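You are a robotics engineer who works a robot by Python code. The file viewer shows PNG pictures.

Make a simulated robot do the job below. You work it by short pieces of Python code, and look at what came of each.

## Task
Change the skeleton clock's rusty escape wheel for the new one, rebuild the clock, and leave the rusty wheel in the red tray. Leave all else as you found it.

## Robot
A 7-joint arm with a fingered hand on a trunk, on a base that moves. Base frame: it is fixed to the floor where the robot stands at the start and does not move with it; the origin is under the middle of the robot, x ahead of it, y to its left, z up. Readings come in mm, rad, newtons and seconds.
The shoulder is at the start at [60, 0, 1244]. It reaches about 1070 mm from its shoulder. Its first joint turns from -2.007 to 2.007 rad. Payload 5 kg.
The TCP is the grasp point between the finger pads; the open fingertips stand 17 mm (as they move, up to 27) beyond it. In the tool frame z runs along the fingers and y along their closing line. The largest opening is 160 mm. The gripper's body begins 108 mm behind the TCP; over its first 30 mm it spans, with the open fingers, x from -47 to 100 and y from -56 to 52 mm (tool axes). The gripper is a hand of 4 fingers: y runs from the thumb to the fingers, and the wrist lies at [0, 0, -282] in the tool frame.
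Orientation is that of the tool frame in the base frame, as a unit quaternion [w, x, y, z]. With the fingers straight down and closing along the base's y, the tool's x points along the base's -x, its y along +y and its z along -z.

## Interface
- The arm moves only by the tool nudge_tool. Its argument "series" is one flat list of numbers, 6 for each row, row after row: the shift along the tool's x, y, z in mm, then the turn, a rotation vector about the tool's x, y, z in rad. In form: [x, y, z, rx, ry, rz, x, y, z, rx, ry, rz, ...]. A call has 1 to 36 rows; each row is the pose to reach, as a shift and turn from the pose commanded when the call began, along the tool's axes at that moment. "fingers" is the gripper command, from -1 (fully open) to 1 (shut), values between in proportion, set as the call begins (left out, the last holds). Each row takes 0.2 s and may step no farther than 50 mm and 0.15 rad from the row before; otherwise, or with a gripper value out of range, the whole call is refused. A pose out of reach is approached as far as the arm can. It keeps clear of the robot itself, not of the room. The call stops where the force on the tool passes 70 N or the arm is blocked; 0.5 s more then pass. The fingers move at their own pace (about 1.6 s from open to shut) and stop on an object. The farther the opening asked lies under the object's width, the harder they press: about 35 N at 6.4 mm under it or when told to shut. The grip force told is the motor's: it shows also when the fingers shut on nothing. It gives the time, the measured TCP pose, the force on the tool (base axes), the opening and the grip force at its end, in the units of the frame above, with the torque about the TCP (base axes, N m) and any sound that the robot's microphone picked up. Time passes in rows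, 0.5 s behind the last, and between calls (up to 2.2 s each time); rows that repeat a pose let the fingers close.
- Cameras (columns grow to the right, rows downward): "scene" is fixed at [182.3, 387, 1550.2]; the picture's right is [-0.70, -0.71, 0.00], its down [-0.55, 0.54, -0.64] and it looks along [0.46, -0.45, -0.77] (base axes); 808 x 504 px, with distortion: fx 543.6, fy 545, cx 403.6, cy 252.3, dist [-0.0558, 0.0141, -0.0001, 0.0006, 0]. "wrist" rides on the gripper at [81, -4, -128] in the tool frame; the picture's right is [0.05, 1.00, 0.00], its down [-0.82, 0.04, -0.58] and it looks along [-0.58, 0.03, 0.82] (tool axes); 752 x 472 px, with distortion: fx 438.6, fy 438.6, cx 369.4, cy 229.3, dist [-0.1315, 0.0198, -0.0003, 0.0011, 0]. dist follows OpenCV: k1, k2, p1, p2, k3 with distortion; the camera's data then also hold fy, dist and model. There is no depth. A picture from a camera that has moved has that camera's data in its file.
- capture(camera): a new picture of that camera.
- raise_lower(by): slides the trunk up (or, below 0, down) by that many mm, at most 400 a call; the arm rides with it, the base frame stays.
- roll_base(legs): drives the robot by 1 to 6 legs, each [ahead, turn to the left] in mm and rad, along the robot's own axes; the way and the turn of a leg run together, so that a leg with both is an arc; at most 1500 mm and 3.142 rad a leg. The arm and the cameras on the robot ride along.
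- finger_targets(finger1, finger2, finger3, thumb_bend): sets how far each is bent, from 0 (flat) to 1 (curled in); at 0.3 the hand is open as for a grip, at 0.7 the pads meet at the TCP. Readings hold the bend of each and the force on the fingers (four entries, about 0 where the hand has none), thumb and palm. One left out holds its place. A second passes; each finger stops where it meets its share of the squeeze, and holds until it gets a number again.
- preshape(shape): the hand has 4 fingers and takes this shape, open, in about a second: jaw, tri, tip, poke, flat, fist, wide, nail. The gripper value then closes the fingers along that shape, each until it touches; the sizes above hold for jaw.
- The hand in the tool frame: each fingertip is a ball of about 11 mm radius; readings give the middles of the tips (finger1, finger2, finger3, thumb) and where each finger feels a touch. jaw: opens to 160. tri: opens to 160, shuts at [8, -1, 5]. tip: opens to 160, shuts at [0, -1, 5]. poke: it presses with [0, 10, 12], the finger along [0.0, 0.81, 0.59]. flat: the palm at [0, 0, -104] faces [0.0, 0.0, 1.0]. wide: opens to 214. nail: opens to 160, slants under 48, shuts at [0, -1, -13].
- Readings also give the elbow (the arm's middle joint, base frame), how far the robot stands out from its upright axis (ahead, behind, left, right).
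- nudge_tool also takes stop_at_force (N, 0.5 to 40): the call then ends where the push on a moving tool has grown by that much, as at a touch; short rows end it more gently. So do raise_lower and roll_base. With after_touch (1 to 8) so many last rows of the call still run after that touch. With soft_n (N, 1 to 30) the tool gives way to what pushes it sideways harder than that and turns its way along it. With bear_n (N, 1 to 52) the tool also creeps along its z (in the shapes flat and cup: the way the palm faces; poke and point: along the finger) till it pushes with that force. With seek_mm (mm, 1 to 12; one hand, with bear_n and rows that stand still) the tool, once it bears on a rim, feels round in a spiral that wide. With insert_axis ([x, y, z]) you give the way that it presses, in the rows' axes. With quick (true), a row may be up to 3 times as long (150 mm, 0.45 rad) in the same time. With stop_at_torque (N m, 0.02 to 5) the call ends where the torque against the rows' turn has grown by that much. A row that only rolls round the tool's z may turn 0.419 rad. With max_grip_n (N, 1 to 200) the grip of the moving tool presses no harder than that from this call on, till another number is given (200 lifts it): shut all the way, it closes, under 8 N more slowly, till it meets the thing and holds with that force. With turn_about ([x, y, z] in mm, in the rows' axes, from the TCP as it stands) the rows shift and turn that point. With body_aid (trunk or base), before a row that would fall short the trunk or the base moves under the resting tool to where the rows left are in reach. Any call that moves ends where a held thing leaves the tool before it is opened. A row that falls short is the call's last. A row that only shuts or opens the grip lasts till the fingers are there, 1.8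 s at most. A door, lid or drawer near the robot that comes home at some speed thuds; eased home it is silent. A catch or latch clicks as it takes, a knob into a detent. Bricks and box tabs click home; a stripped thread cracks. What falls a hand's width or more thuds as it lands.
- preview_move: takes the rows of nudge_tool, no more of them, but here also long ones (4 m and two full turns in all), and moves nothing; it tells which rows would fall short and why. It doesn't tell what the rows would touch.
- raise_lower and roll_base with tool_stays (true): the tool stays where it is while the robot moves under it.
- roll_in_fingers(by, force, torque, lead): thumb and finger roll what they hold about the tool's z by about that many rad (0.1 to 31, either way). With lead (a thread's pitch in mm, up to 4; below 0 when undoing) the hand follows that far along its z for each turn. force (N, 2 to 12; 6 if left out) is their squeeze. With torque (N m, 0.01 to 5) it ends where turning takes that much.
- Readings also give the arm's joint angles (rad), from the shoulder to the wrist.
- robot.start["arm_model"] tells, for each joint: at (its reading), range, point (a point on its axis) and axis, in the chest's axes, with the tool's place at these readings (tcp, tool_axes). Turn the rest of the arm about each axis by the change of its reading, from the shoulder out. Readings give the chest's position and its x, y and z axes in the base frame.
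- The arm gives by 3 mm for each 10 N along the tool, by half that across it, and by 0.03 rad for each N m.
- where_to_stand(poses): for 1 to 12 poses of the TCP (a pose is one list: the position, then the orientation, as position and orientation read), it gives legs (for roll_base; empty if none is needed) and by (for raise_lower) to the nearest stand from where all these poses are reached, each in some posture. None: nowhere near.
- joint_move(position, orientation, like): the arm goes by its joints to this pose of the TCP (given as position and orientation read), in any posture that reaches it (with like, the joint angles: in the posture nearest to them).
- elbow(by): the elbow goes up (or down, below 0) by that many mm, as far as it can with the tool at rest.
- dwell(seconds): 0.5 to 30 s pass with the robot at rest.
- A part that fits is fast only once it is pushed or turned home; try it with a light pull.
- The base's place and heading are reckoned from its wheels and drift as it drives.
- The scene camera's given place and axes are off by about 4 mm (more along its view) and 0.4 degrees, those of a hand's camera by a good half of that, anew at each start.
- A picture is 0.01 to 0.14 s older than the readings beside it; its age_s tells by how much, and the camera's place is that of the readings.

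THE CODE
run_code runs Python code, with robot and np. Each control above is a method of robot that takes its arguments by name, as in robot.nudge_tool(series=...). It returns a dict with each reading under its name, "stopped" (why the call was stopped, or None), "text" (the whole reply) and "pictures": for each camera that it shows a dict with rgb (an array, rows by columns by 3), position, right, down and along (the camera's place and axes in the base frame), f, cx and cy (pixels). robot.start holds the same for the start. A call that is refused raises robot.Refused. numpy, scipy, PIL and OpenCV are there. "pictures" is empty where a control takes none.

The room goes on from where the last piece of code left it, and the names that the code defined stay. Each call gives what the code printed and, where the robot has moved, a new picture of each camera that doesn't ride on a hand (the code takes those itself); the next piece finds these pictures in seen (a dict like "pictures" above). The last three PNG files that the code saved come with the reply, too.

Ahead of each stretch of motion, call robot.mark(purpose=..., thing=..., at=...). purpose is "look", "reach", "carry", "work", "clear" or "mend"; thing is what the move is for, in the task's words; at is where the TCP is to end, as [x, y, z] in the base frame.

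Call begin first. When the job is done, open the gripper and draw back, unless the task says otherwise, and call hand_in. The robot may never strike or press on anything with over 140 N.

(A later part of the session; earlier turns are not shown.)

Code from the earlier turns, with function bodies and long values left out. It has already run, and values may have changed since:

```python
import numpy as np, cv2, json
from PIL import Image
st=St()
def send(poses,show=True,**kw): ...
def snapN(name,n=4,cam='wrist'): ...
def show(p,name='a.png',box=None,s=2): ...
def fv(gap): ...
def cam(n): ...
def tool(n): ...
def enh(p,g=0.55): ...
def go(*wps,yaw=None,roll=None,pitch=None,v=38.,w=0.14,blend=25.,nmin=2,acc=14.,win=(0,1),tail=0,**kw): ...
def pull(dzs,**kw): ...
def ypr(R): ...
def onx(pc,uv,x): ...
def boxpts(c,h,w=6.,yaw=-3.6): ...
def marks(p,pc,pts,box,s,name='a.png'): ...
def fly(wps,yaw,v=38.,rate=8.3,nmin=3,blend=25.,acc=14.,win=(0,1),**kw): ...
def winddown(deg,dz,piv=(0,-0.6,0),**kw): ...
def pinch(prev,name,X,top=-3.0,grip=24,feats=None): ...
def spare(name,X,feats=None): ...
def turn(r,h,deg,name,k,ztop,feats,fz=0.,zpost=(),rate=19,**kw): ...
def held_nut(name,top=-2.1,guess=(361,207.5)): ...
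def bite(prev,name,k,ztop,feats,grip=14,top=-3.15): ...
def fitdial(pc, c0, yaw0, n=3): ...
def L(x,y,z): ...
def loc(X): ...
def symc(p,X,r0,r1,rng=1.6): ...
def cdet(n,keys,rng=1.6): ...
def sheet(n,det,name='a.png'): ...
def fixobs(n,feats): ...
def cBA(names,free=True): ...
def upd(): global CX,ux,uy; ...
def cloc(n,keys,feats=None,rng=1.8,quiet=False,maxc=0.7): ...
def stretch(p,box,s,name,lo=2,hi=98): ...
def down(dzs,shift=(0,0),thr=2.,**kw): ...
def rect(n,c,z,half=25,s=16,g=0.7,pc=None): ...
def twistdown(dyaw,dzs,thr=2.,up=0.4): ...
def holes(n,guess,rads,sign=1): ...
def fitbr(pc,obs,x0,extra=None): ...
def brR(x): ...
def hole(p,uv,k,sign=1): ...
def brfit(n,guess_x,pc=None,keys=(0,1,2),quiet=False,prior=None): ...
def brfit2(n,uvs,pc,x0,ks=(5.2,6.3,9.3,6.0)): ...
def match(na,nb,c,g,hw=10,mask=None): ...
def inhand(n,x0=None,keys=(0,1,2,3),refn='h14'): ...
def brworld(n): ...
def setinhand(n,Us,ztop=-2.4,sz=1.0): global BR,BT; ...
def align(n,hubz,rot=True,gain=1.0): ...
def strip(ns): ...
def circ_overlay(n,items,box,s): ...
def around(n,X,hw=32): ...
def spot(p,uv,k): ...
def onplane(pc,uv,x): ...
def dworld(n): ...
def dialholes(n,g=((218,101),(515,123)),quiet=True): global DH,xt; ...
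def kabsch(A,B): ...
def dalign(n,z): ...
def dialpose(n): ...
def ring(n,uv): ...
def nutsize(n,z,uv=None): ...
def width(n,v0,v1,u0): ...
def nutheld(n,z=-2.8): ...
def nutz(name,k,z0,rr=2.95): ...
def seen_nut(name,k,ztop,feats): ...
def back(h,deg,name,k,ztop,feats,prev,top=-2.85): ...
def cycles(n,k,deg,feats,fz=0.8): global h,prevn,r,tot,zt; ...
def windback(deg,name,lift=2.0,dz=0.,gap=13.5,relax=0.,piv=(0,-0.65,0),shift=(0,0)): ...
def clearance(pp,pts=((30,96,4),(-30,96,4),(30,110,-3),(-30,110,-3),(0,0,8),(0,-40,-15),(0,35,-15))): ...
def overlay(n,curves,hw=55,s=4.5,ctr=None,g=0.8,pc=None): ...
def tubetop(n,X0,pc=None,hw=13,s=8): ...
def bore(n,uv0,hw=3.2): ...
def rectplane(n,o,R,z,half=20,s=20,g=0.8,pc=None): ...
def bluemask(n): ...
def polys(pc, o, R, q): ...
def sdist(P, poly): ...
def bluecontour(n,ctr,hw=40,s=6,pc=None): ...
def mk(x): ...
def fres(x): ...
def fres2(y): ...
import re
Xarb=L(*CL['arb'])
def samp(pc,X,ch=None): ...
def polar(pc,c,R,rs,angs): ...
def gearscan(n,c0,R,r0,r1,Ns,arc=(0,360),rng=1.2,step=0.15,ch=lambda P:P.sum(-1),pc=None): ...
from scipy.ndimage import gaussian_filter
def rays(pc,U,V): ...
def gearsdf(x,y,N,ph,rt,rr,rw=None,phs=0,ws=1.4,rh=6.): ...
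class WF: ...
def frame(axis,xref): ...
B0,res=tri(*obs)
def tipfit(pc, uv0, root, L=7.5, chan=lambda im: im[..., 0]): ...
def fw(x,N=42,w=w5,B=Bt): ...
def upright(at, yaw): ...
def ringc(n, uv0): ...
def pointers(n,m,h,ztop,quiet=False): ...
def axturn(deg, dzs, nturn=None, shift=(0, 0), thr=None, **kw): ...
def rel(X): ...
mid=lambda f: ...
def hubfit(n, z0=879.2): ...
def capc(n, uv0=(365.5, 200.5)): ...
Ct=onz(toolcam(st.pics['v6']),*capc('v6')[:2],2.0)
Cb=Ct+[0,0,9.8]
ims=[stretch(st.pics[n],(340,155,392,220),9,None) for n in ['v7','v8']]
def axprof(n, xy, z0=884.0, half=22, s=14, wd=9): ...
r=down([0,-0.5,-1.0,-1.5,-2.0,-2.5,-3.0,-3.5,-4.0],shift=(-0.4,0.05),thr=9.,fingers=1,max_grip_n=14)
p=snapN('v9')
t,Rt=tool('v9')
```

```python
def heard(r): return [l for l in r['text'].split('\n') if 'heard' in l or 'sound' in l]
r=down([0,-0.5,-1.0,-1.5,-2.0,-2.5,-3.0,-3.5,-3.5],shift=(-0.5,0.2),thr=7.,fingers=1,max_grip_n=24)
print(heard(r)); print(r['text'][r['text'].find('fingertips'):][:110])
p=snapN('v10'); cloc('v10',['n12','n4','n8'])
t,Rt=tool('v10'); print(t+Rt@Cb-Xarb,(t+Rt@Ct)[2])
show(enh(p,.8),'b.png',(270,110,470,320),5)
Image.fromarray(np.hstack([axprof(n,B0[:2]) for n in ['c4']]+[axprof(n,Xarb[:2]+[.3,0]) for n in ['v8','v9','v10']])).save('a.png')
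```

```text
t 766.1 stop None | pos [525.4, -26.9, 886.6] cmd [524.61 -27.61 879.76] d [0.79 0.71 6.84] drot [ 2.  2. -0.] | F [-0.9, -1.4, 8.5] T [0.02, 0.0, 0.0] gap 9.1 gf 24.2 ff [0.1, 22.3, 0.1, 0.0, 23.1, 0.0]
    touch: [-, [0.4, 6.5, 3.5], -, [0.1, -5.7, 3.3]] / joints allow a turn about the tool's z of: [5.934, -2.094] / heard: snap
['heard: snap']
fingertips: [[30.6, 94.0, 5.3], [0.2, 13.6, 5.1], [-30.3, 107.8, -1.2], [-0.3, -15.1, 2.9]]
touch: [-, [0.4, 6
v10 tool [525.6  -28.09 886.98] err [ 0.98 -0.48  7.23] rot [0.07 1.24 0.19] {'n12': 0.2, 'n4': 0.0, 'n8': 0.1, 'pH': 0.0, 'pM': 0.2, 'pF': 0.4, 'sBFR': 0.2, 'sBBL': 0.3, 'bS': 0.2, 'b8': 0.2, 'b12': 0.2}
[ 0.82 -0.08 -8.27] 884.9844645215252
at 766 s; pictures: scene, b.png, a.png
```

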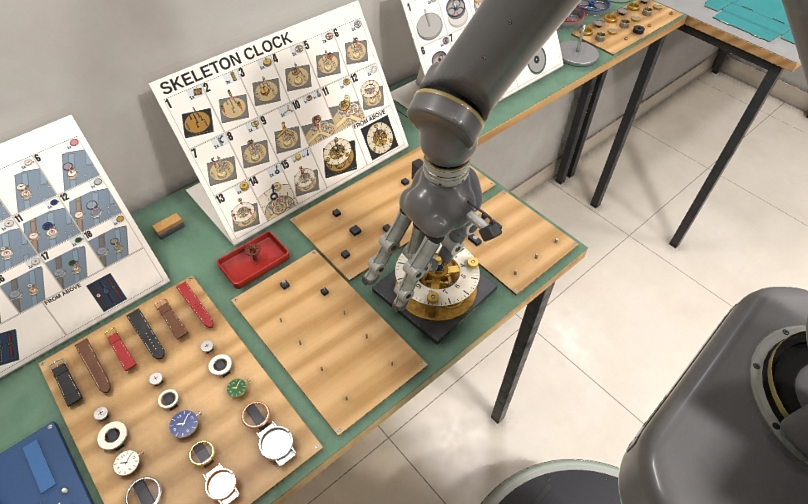

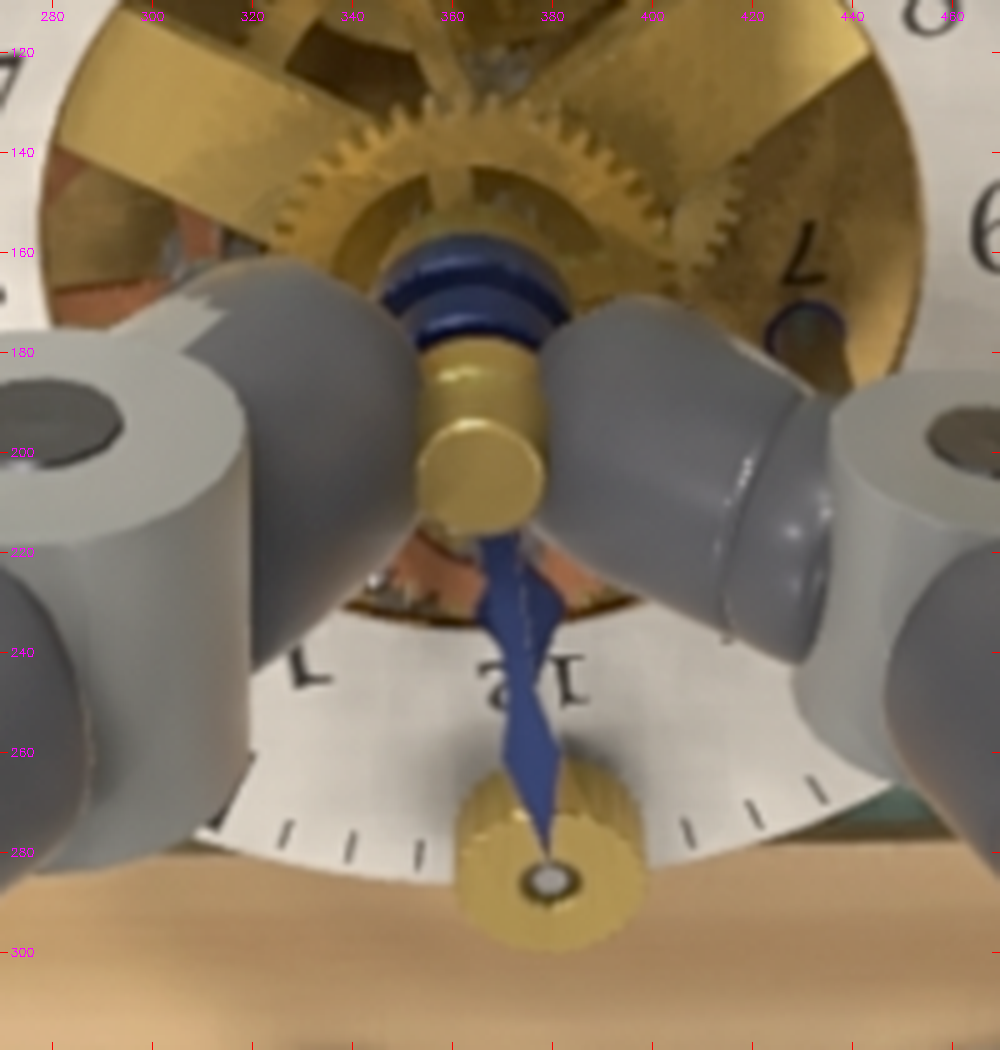

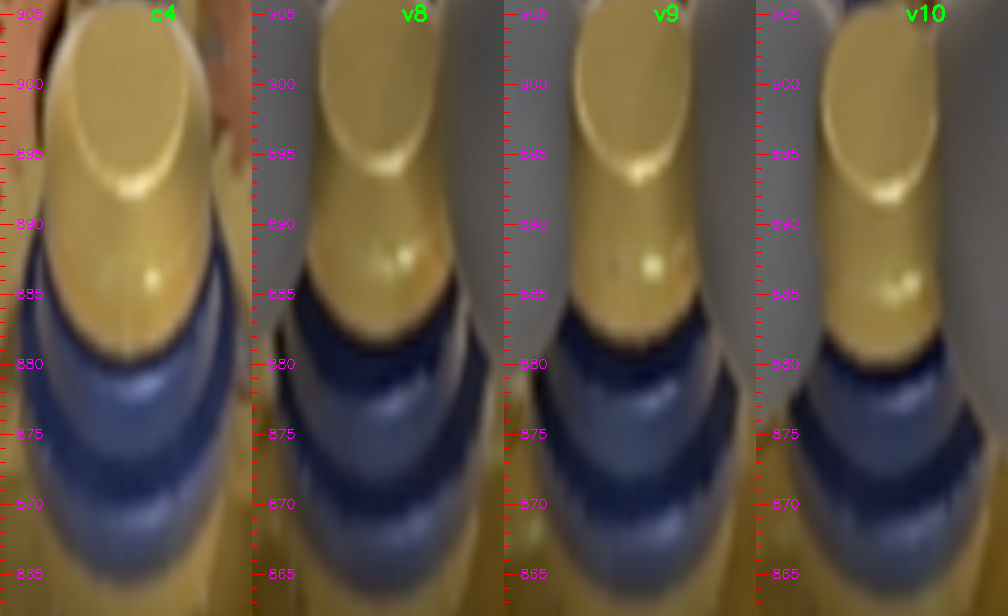

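```python
def meanF(r):
    m=re.search(r'mean force: (\[.*?\])',r['text']); return np.array(eval(m.group(1))) if m else np.array(r['force'])
robot.mark(purpose='work',thing='the cap of the hands, tried with a light pull',at=[float(Xarb[0]),float(Xarb[1]),890.])
r=pull([1.5,3,4.2,4.6,4.6,4.6],max_grip_n=14,fingers=1); F=meanF(r); print(F,heard(r))
p=snapN('v11'); cloc('v11',['n12','n4','n8'])
```

```text
t 767.4 stop None | pos [525.5, -26.3, 888.5] cmd [524.61 -27.61 884.36] d [0.89 1.31 4.14] drot [0. 4. 2.] | F [0.2, -0.4, 0.6] T [0.04, 0.03, 0.03] gap 8.5 gf 14.2 ff [0.1, 12.7, 0.1, 0.0, 12.8, 0.0]
    mean force: [0.04, 0.01, 0.96] / touch: [-, [0.4, 5.9, 3.6], -, [0.9, -6.8, 2.4]] / joints allow a turn about the tool's z of: [5.934, -2.094]
[0.04 0.01 0.96] []
v11 tool [525.43 -27.77 888.32] err [ 0.81 -0.16  3.96] rot [-0.11  3.44  0.92] {'n12': 0.3, 'n4': 0.0, 'n8': 0.1, 'pH': 0.0, 'pM': 0.1, 'pF': 0.3, 'sBFR': 0.2, 'sBBL': 0.6, 'bS': 0.1, 'b8': 0.2, 'b12': 0.4}
at 767 s; pictures: scene
```

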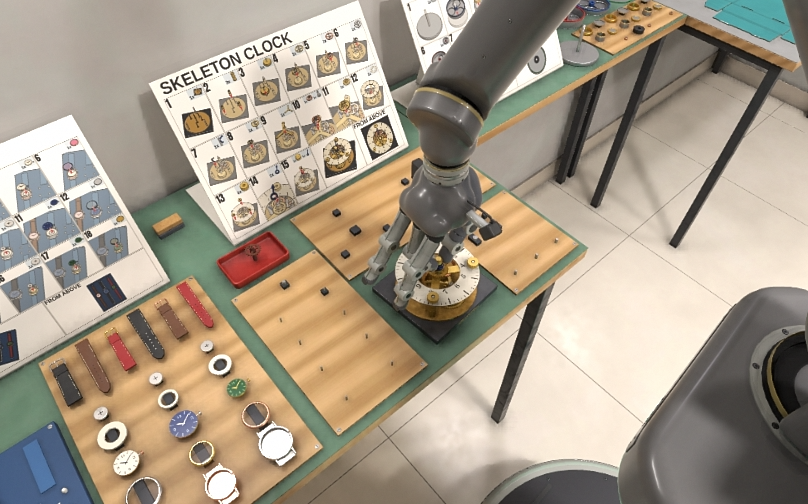

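```python
r=pull([0.7,1.3,1.6,1.6,1.6,1.6]); F=meanF(r); print(F,heard(r))
p=snapN('v12'); cloc('v12',['n12','n4','n8'])
Image.fromarray(np.hstack([axprof(n,B0[:2]) for n in ['c4']]+[axprof(n,Xarb[:2]+[.3,0]) for n in ['v10','v11','v12']])).save('a.png')
```

```text
t 768.7 stop None | pos [525.3, -26.5, 889.0] cmd [524.61 -27.61 885.96] d [0.69 1.11 3.04] drot [2. 4. 2.] | F [1.9, 2.1, -0.9] T [0.03, -0.01, 0.02] gap 8.2 gf 14.5 ff [0.1, 12.9, 0.0, 0.0, 10.9, 0.0]
    mean force: [1.26, 1.96, -1.37] / touch: [-, [-0.5, 5.6, 4.7], -, [1.4, -5.6, 2.7]] / joints allow a turn about the tool's z of: [5.934, -2.094]
[ 1.26  1.96 -1.37] []
v12 tool [525.27 -28.02 888.85] err [ 0.65 -0.41  2.89] rot [0.63 3.07 1.2 ] {'n12': 0.2, 'n4': 0.0, 'n8': 0.1, 'pH': 0.1, 'pM': 0.1, 'pF': 0.2, 'sBFR': 0.1, 'sBBL': 0.2, 'bS': 0.2, 'b8': 0.2, 'b12': 0.3}
at 769 s; pictures: scene, a.png
```

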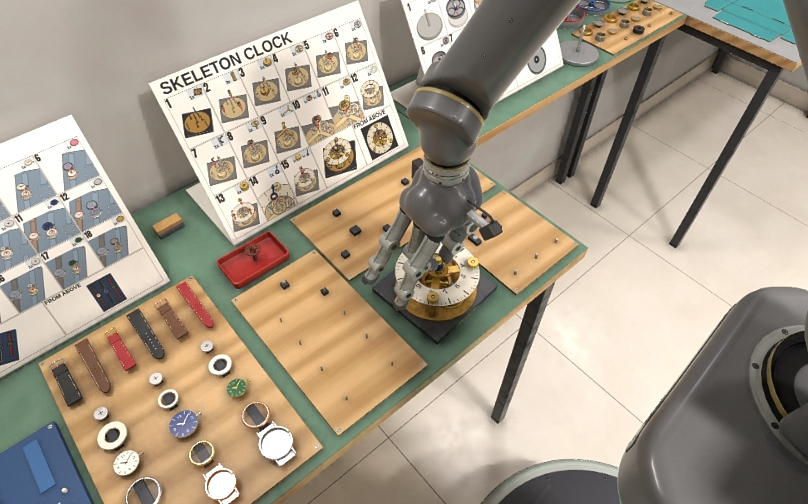

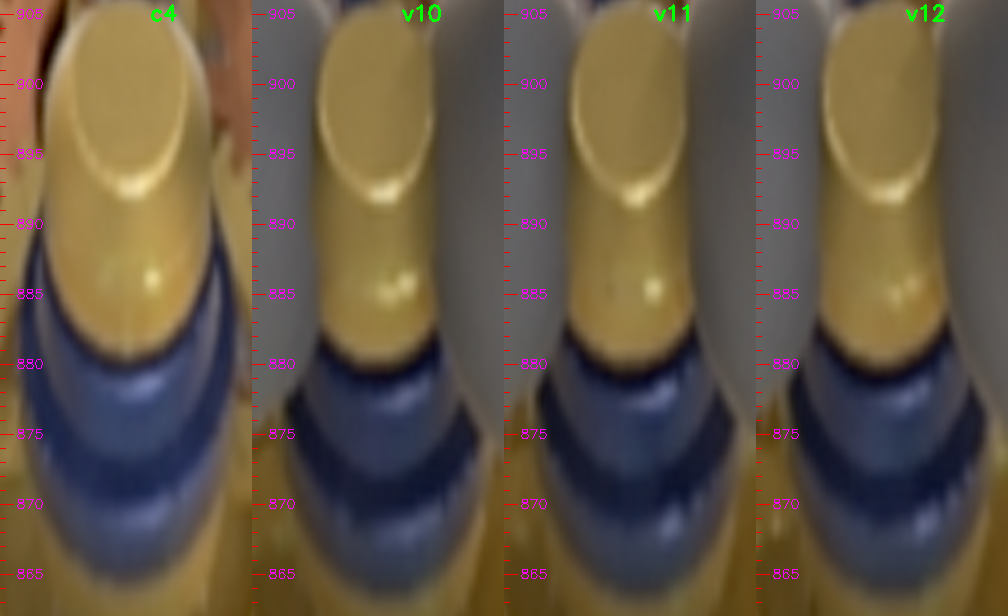

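```python
robot.mark(purpose='clear',thing='the cap of the hands',at=[525.,-28.,935.])
P0=st.p.copy()
r=send([(P0+[0.2,0.2,-0.6],st.R),(P0+[0.2,0.2,-0.6],st.R),(P0+[0.2,0.2,4],st.R),(P0+[1,0,16],st.R),(P0+[3,0,32],st.R),(P0+[5,0,44],st.R),(P0+[6,0,49],st.R),(P0+[6,0,49],st.R)],fingers=fv(44))
print(heard(r))
p=snapN('w1',6); cloc('w1',['n12','n4','n8','third'])
show(enh(p,.85),'a.png',None,1.6)
show(enh(p,.8),'b.png',(250,0,490,240),5)
Image.fromarray(np.hstack([axprof(n,B0[:2]) for n in ['c3']]+[axprof(n,Xarb[:2]) for n in ['w1']])).save('c.png')
```

```text
t 771.8 stop None | pos [531.9, -26.6, 938.8] cmd [530.61 -27.61 934.96] d [1.29 1.01 3.84] drot [0. 4. 2.] | F [-0.7, -0.4, -0.4] T [-0.01, 0.02, -0.03] gap 44.4 gf 0.1 ff [0.1, 0.0, 0.0, 0.0, 0.0, 0.1]
    joints allow a turn about the tool's z of: [6.283, -2.094]
[]
w1 tool [531.83 -27.28 939.  ] err [1.22 0.33 4.04] rot [0.17 3.36 0.92] {'n12': 0.2, 'n4': 0.0, 'n8': 0.1, 'third': 0.1, 'pH': 0.0, 'pM': 0.3, 'pE': 0.2, 'pF': 0.3, 'sRBR': 0.0, 'sBFR': 0.0, 'sLBR': 0.0, 'bS': 0.2, 'b8': 0.2, 'b12': 0.3}
at 772 s; pictures: scene, a.png, b.png, c.png
```

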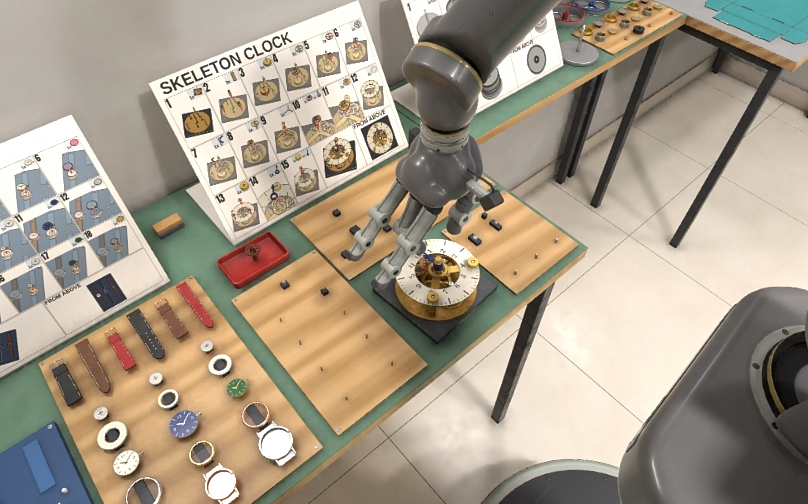

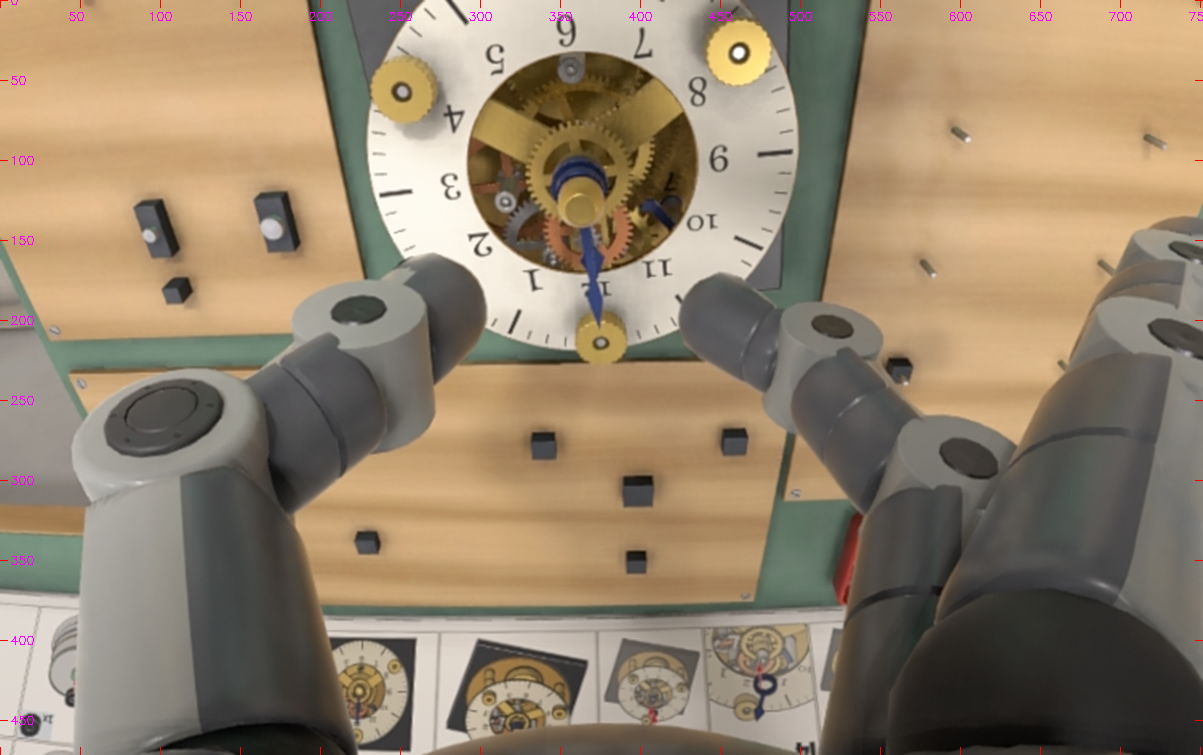

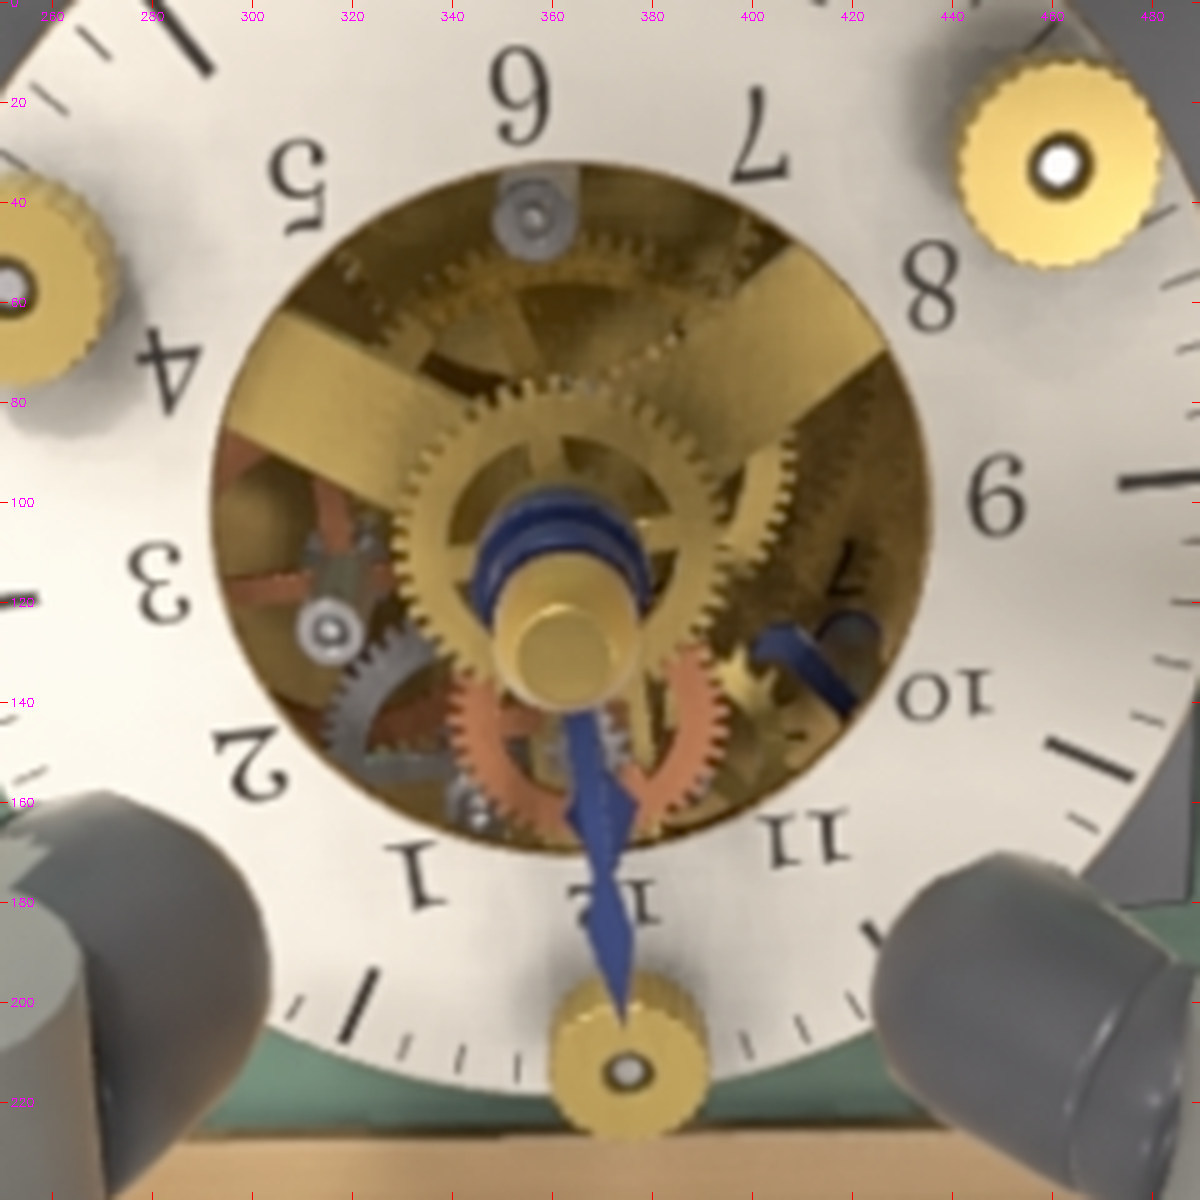

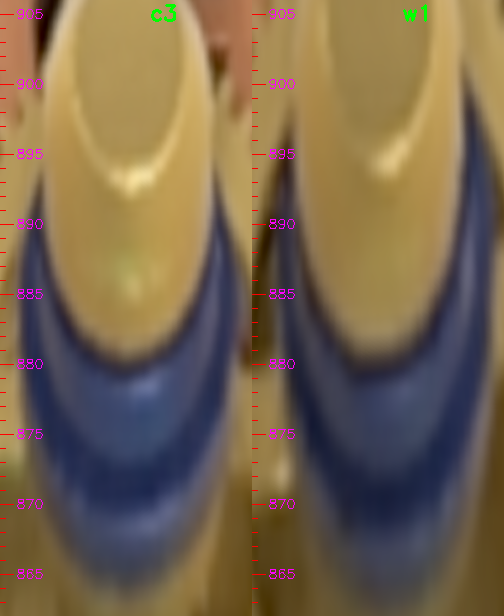

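```python
print(pointers('w1',(374.5,205),None,879.2))
Pe=np.array([500.,-150.,1040.])
robot.mark(purpose='clear',thing='the clock',at=[float(x) for x in Pe])
r=go(st.p+[-4,-15,55],Pe,v=30.,acc=10.,tail=1,fingers=-1)
print(heard(r))
p=snapN('sc_end',6,'scene'); s0=st.pics['s0']
show(p,'a.png',(130,90,620,370),2.8); show(s0,'b.png',(130,90,620,370),2.8)
a=p['rgb'].astype(float); b=s0['rgb'].astype(float); a*=b.mean()/a.mean()
d=np.clip(gaussian_filter(np.abs(a-b).mean(-1),0.7)*4,0,255).astype(np.uint8); Image.fromarray(d).resize((1212,756)).save('c.png')
```

```text
tip [572.1 -26.3 876. ] len 47.3 angle from 12 0.69
[np.float64(0.6879341948735767), nan]
t 774.1 stop None | pos [500.6, -149.6, 1041.9] cmd [ 500. -150. 1040.] d [0.6 0.4 1.9] drot [2. 4. 2.] | F [0.5, -0.8, 0.3] T [-0.03, -0.02, 0.02] gap 160.0 gf 0.2 ff [0.0, 0.0, 0.1, 0.0, 0.0, 0.1]
    joints allow a turn about the tool's z of: [6.283, -1.571]
[]
at 774 s; pictures: scene, a.png, b.png, c.png
```

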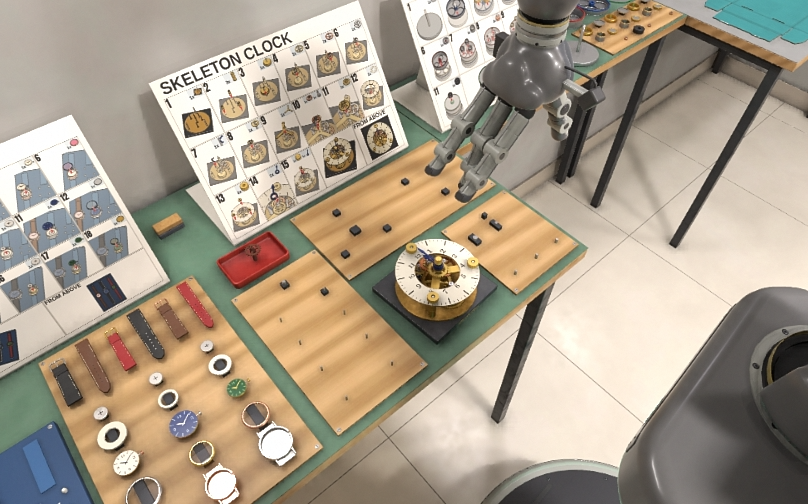

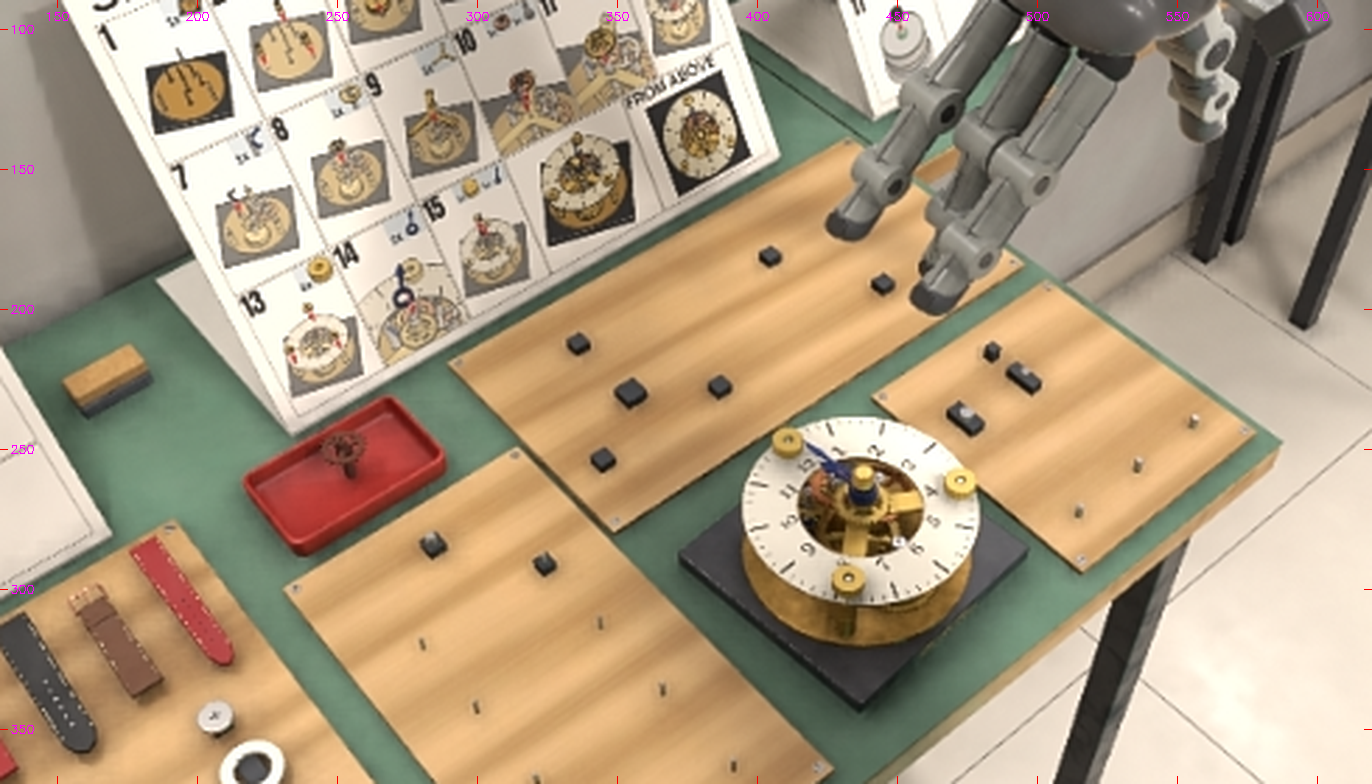

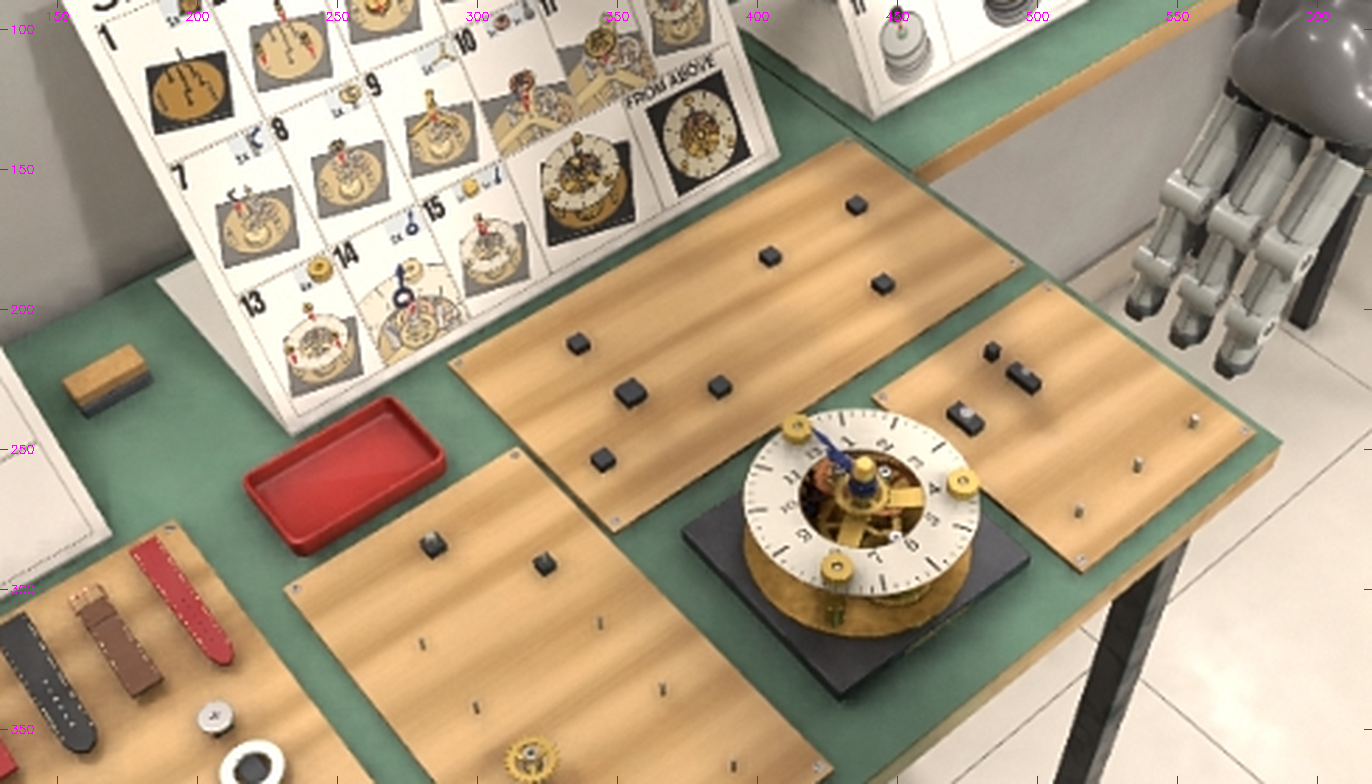

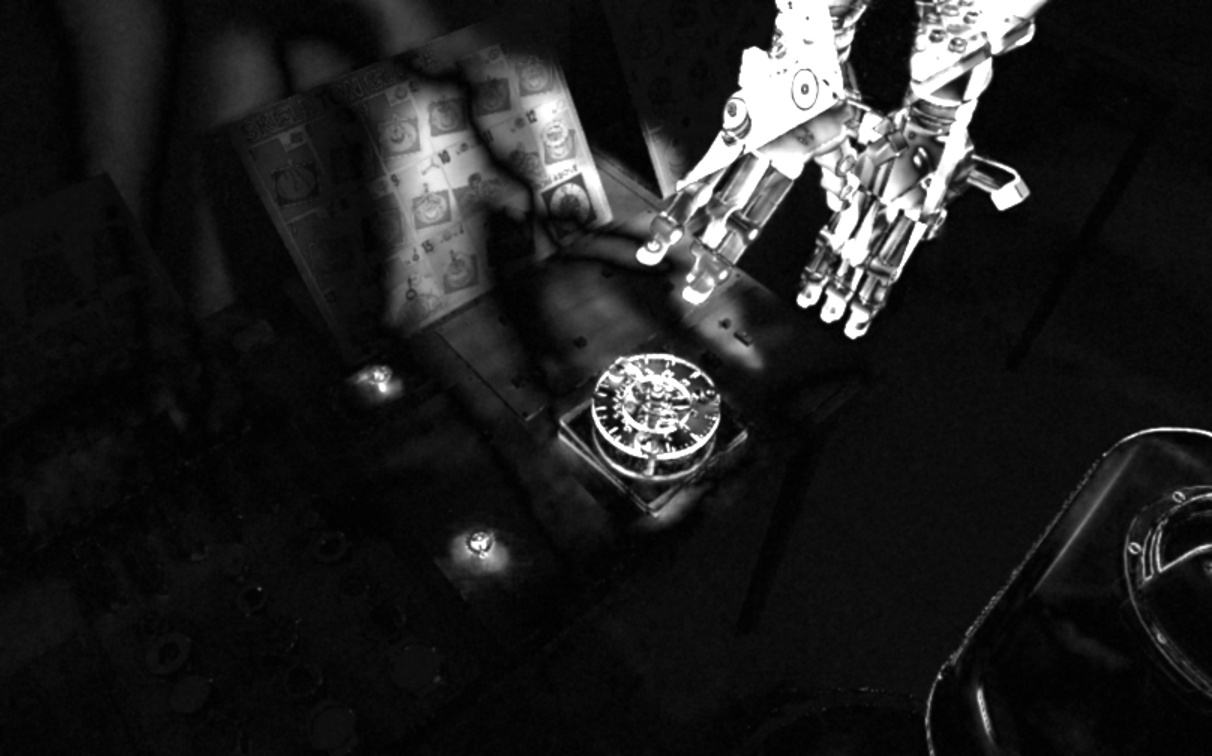

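Request:
hand_in()

```text
Handed in.
```

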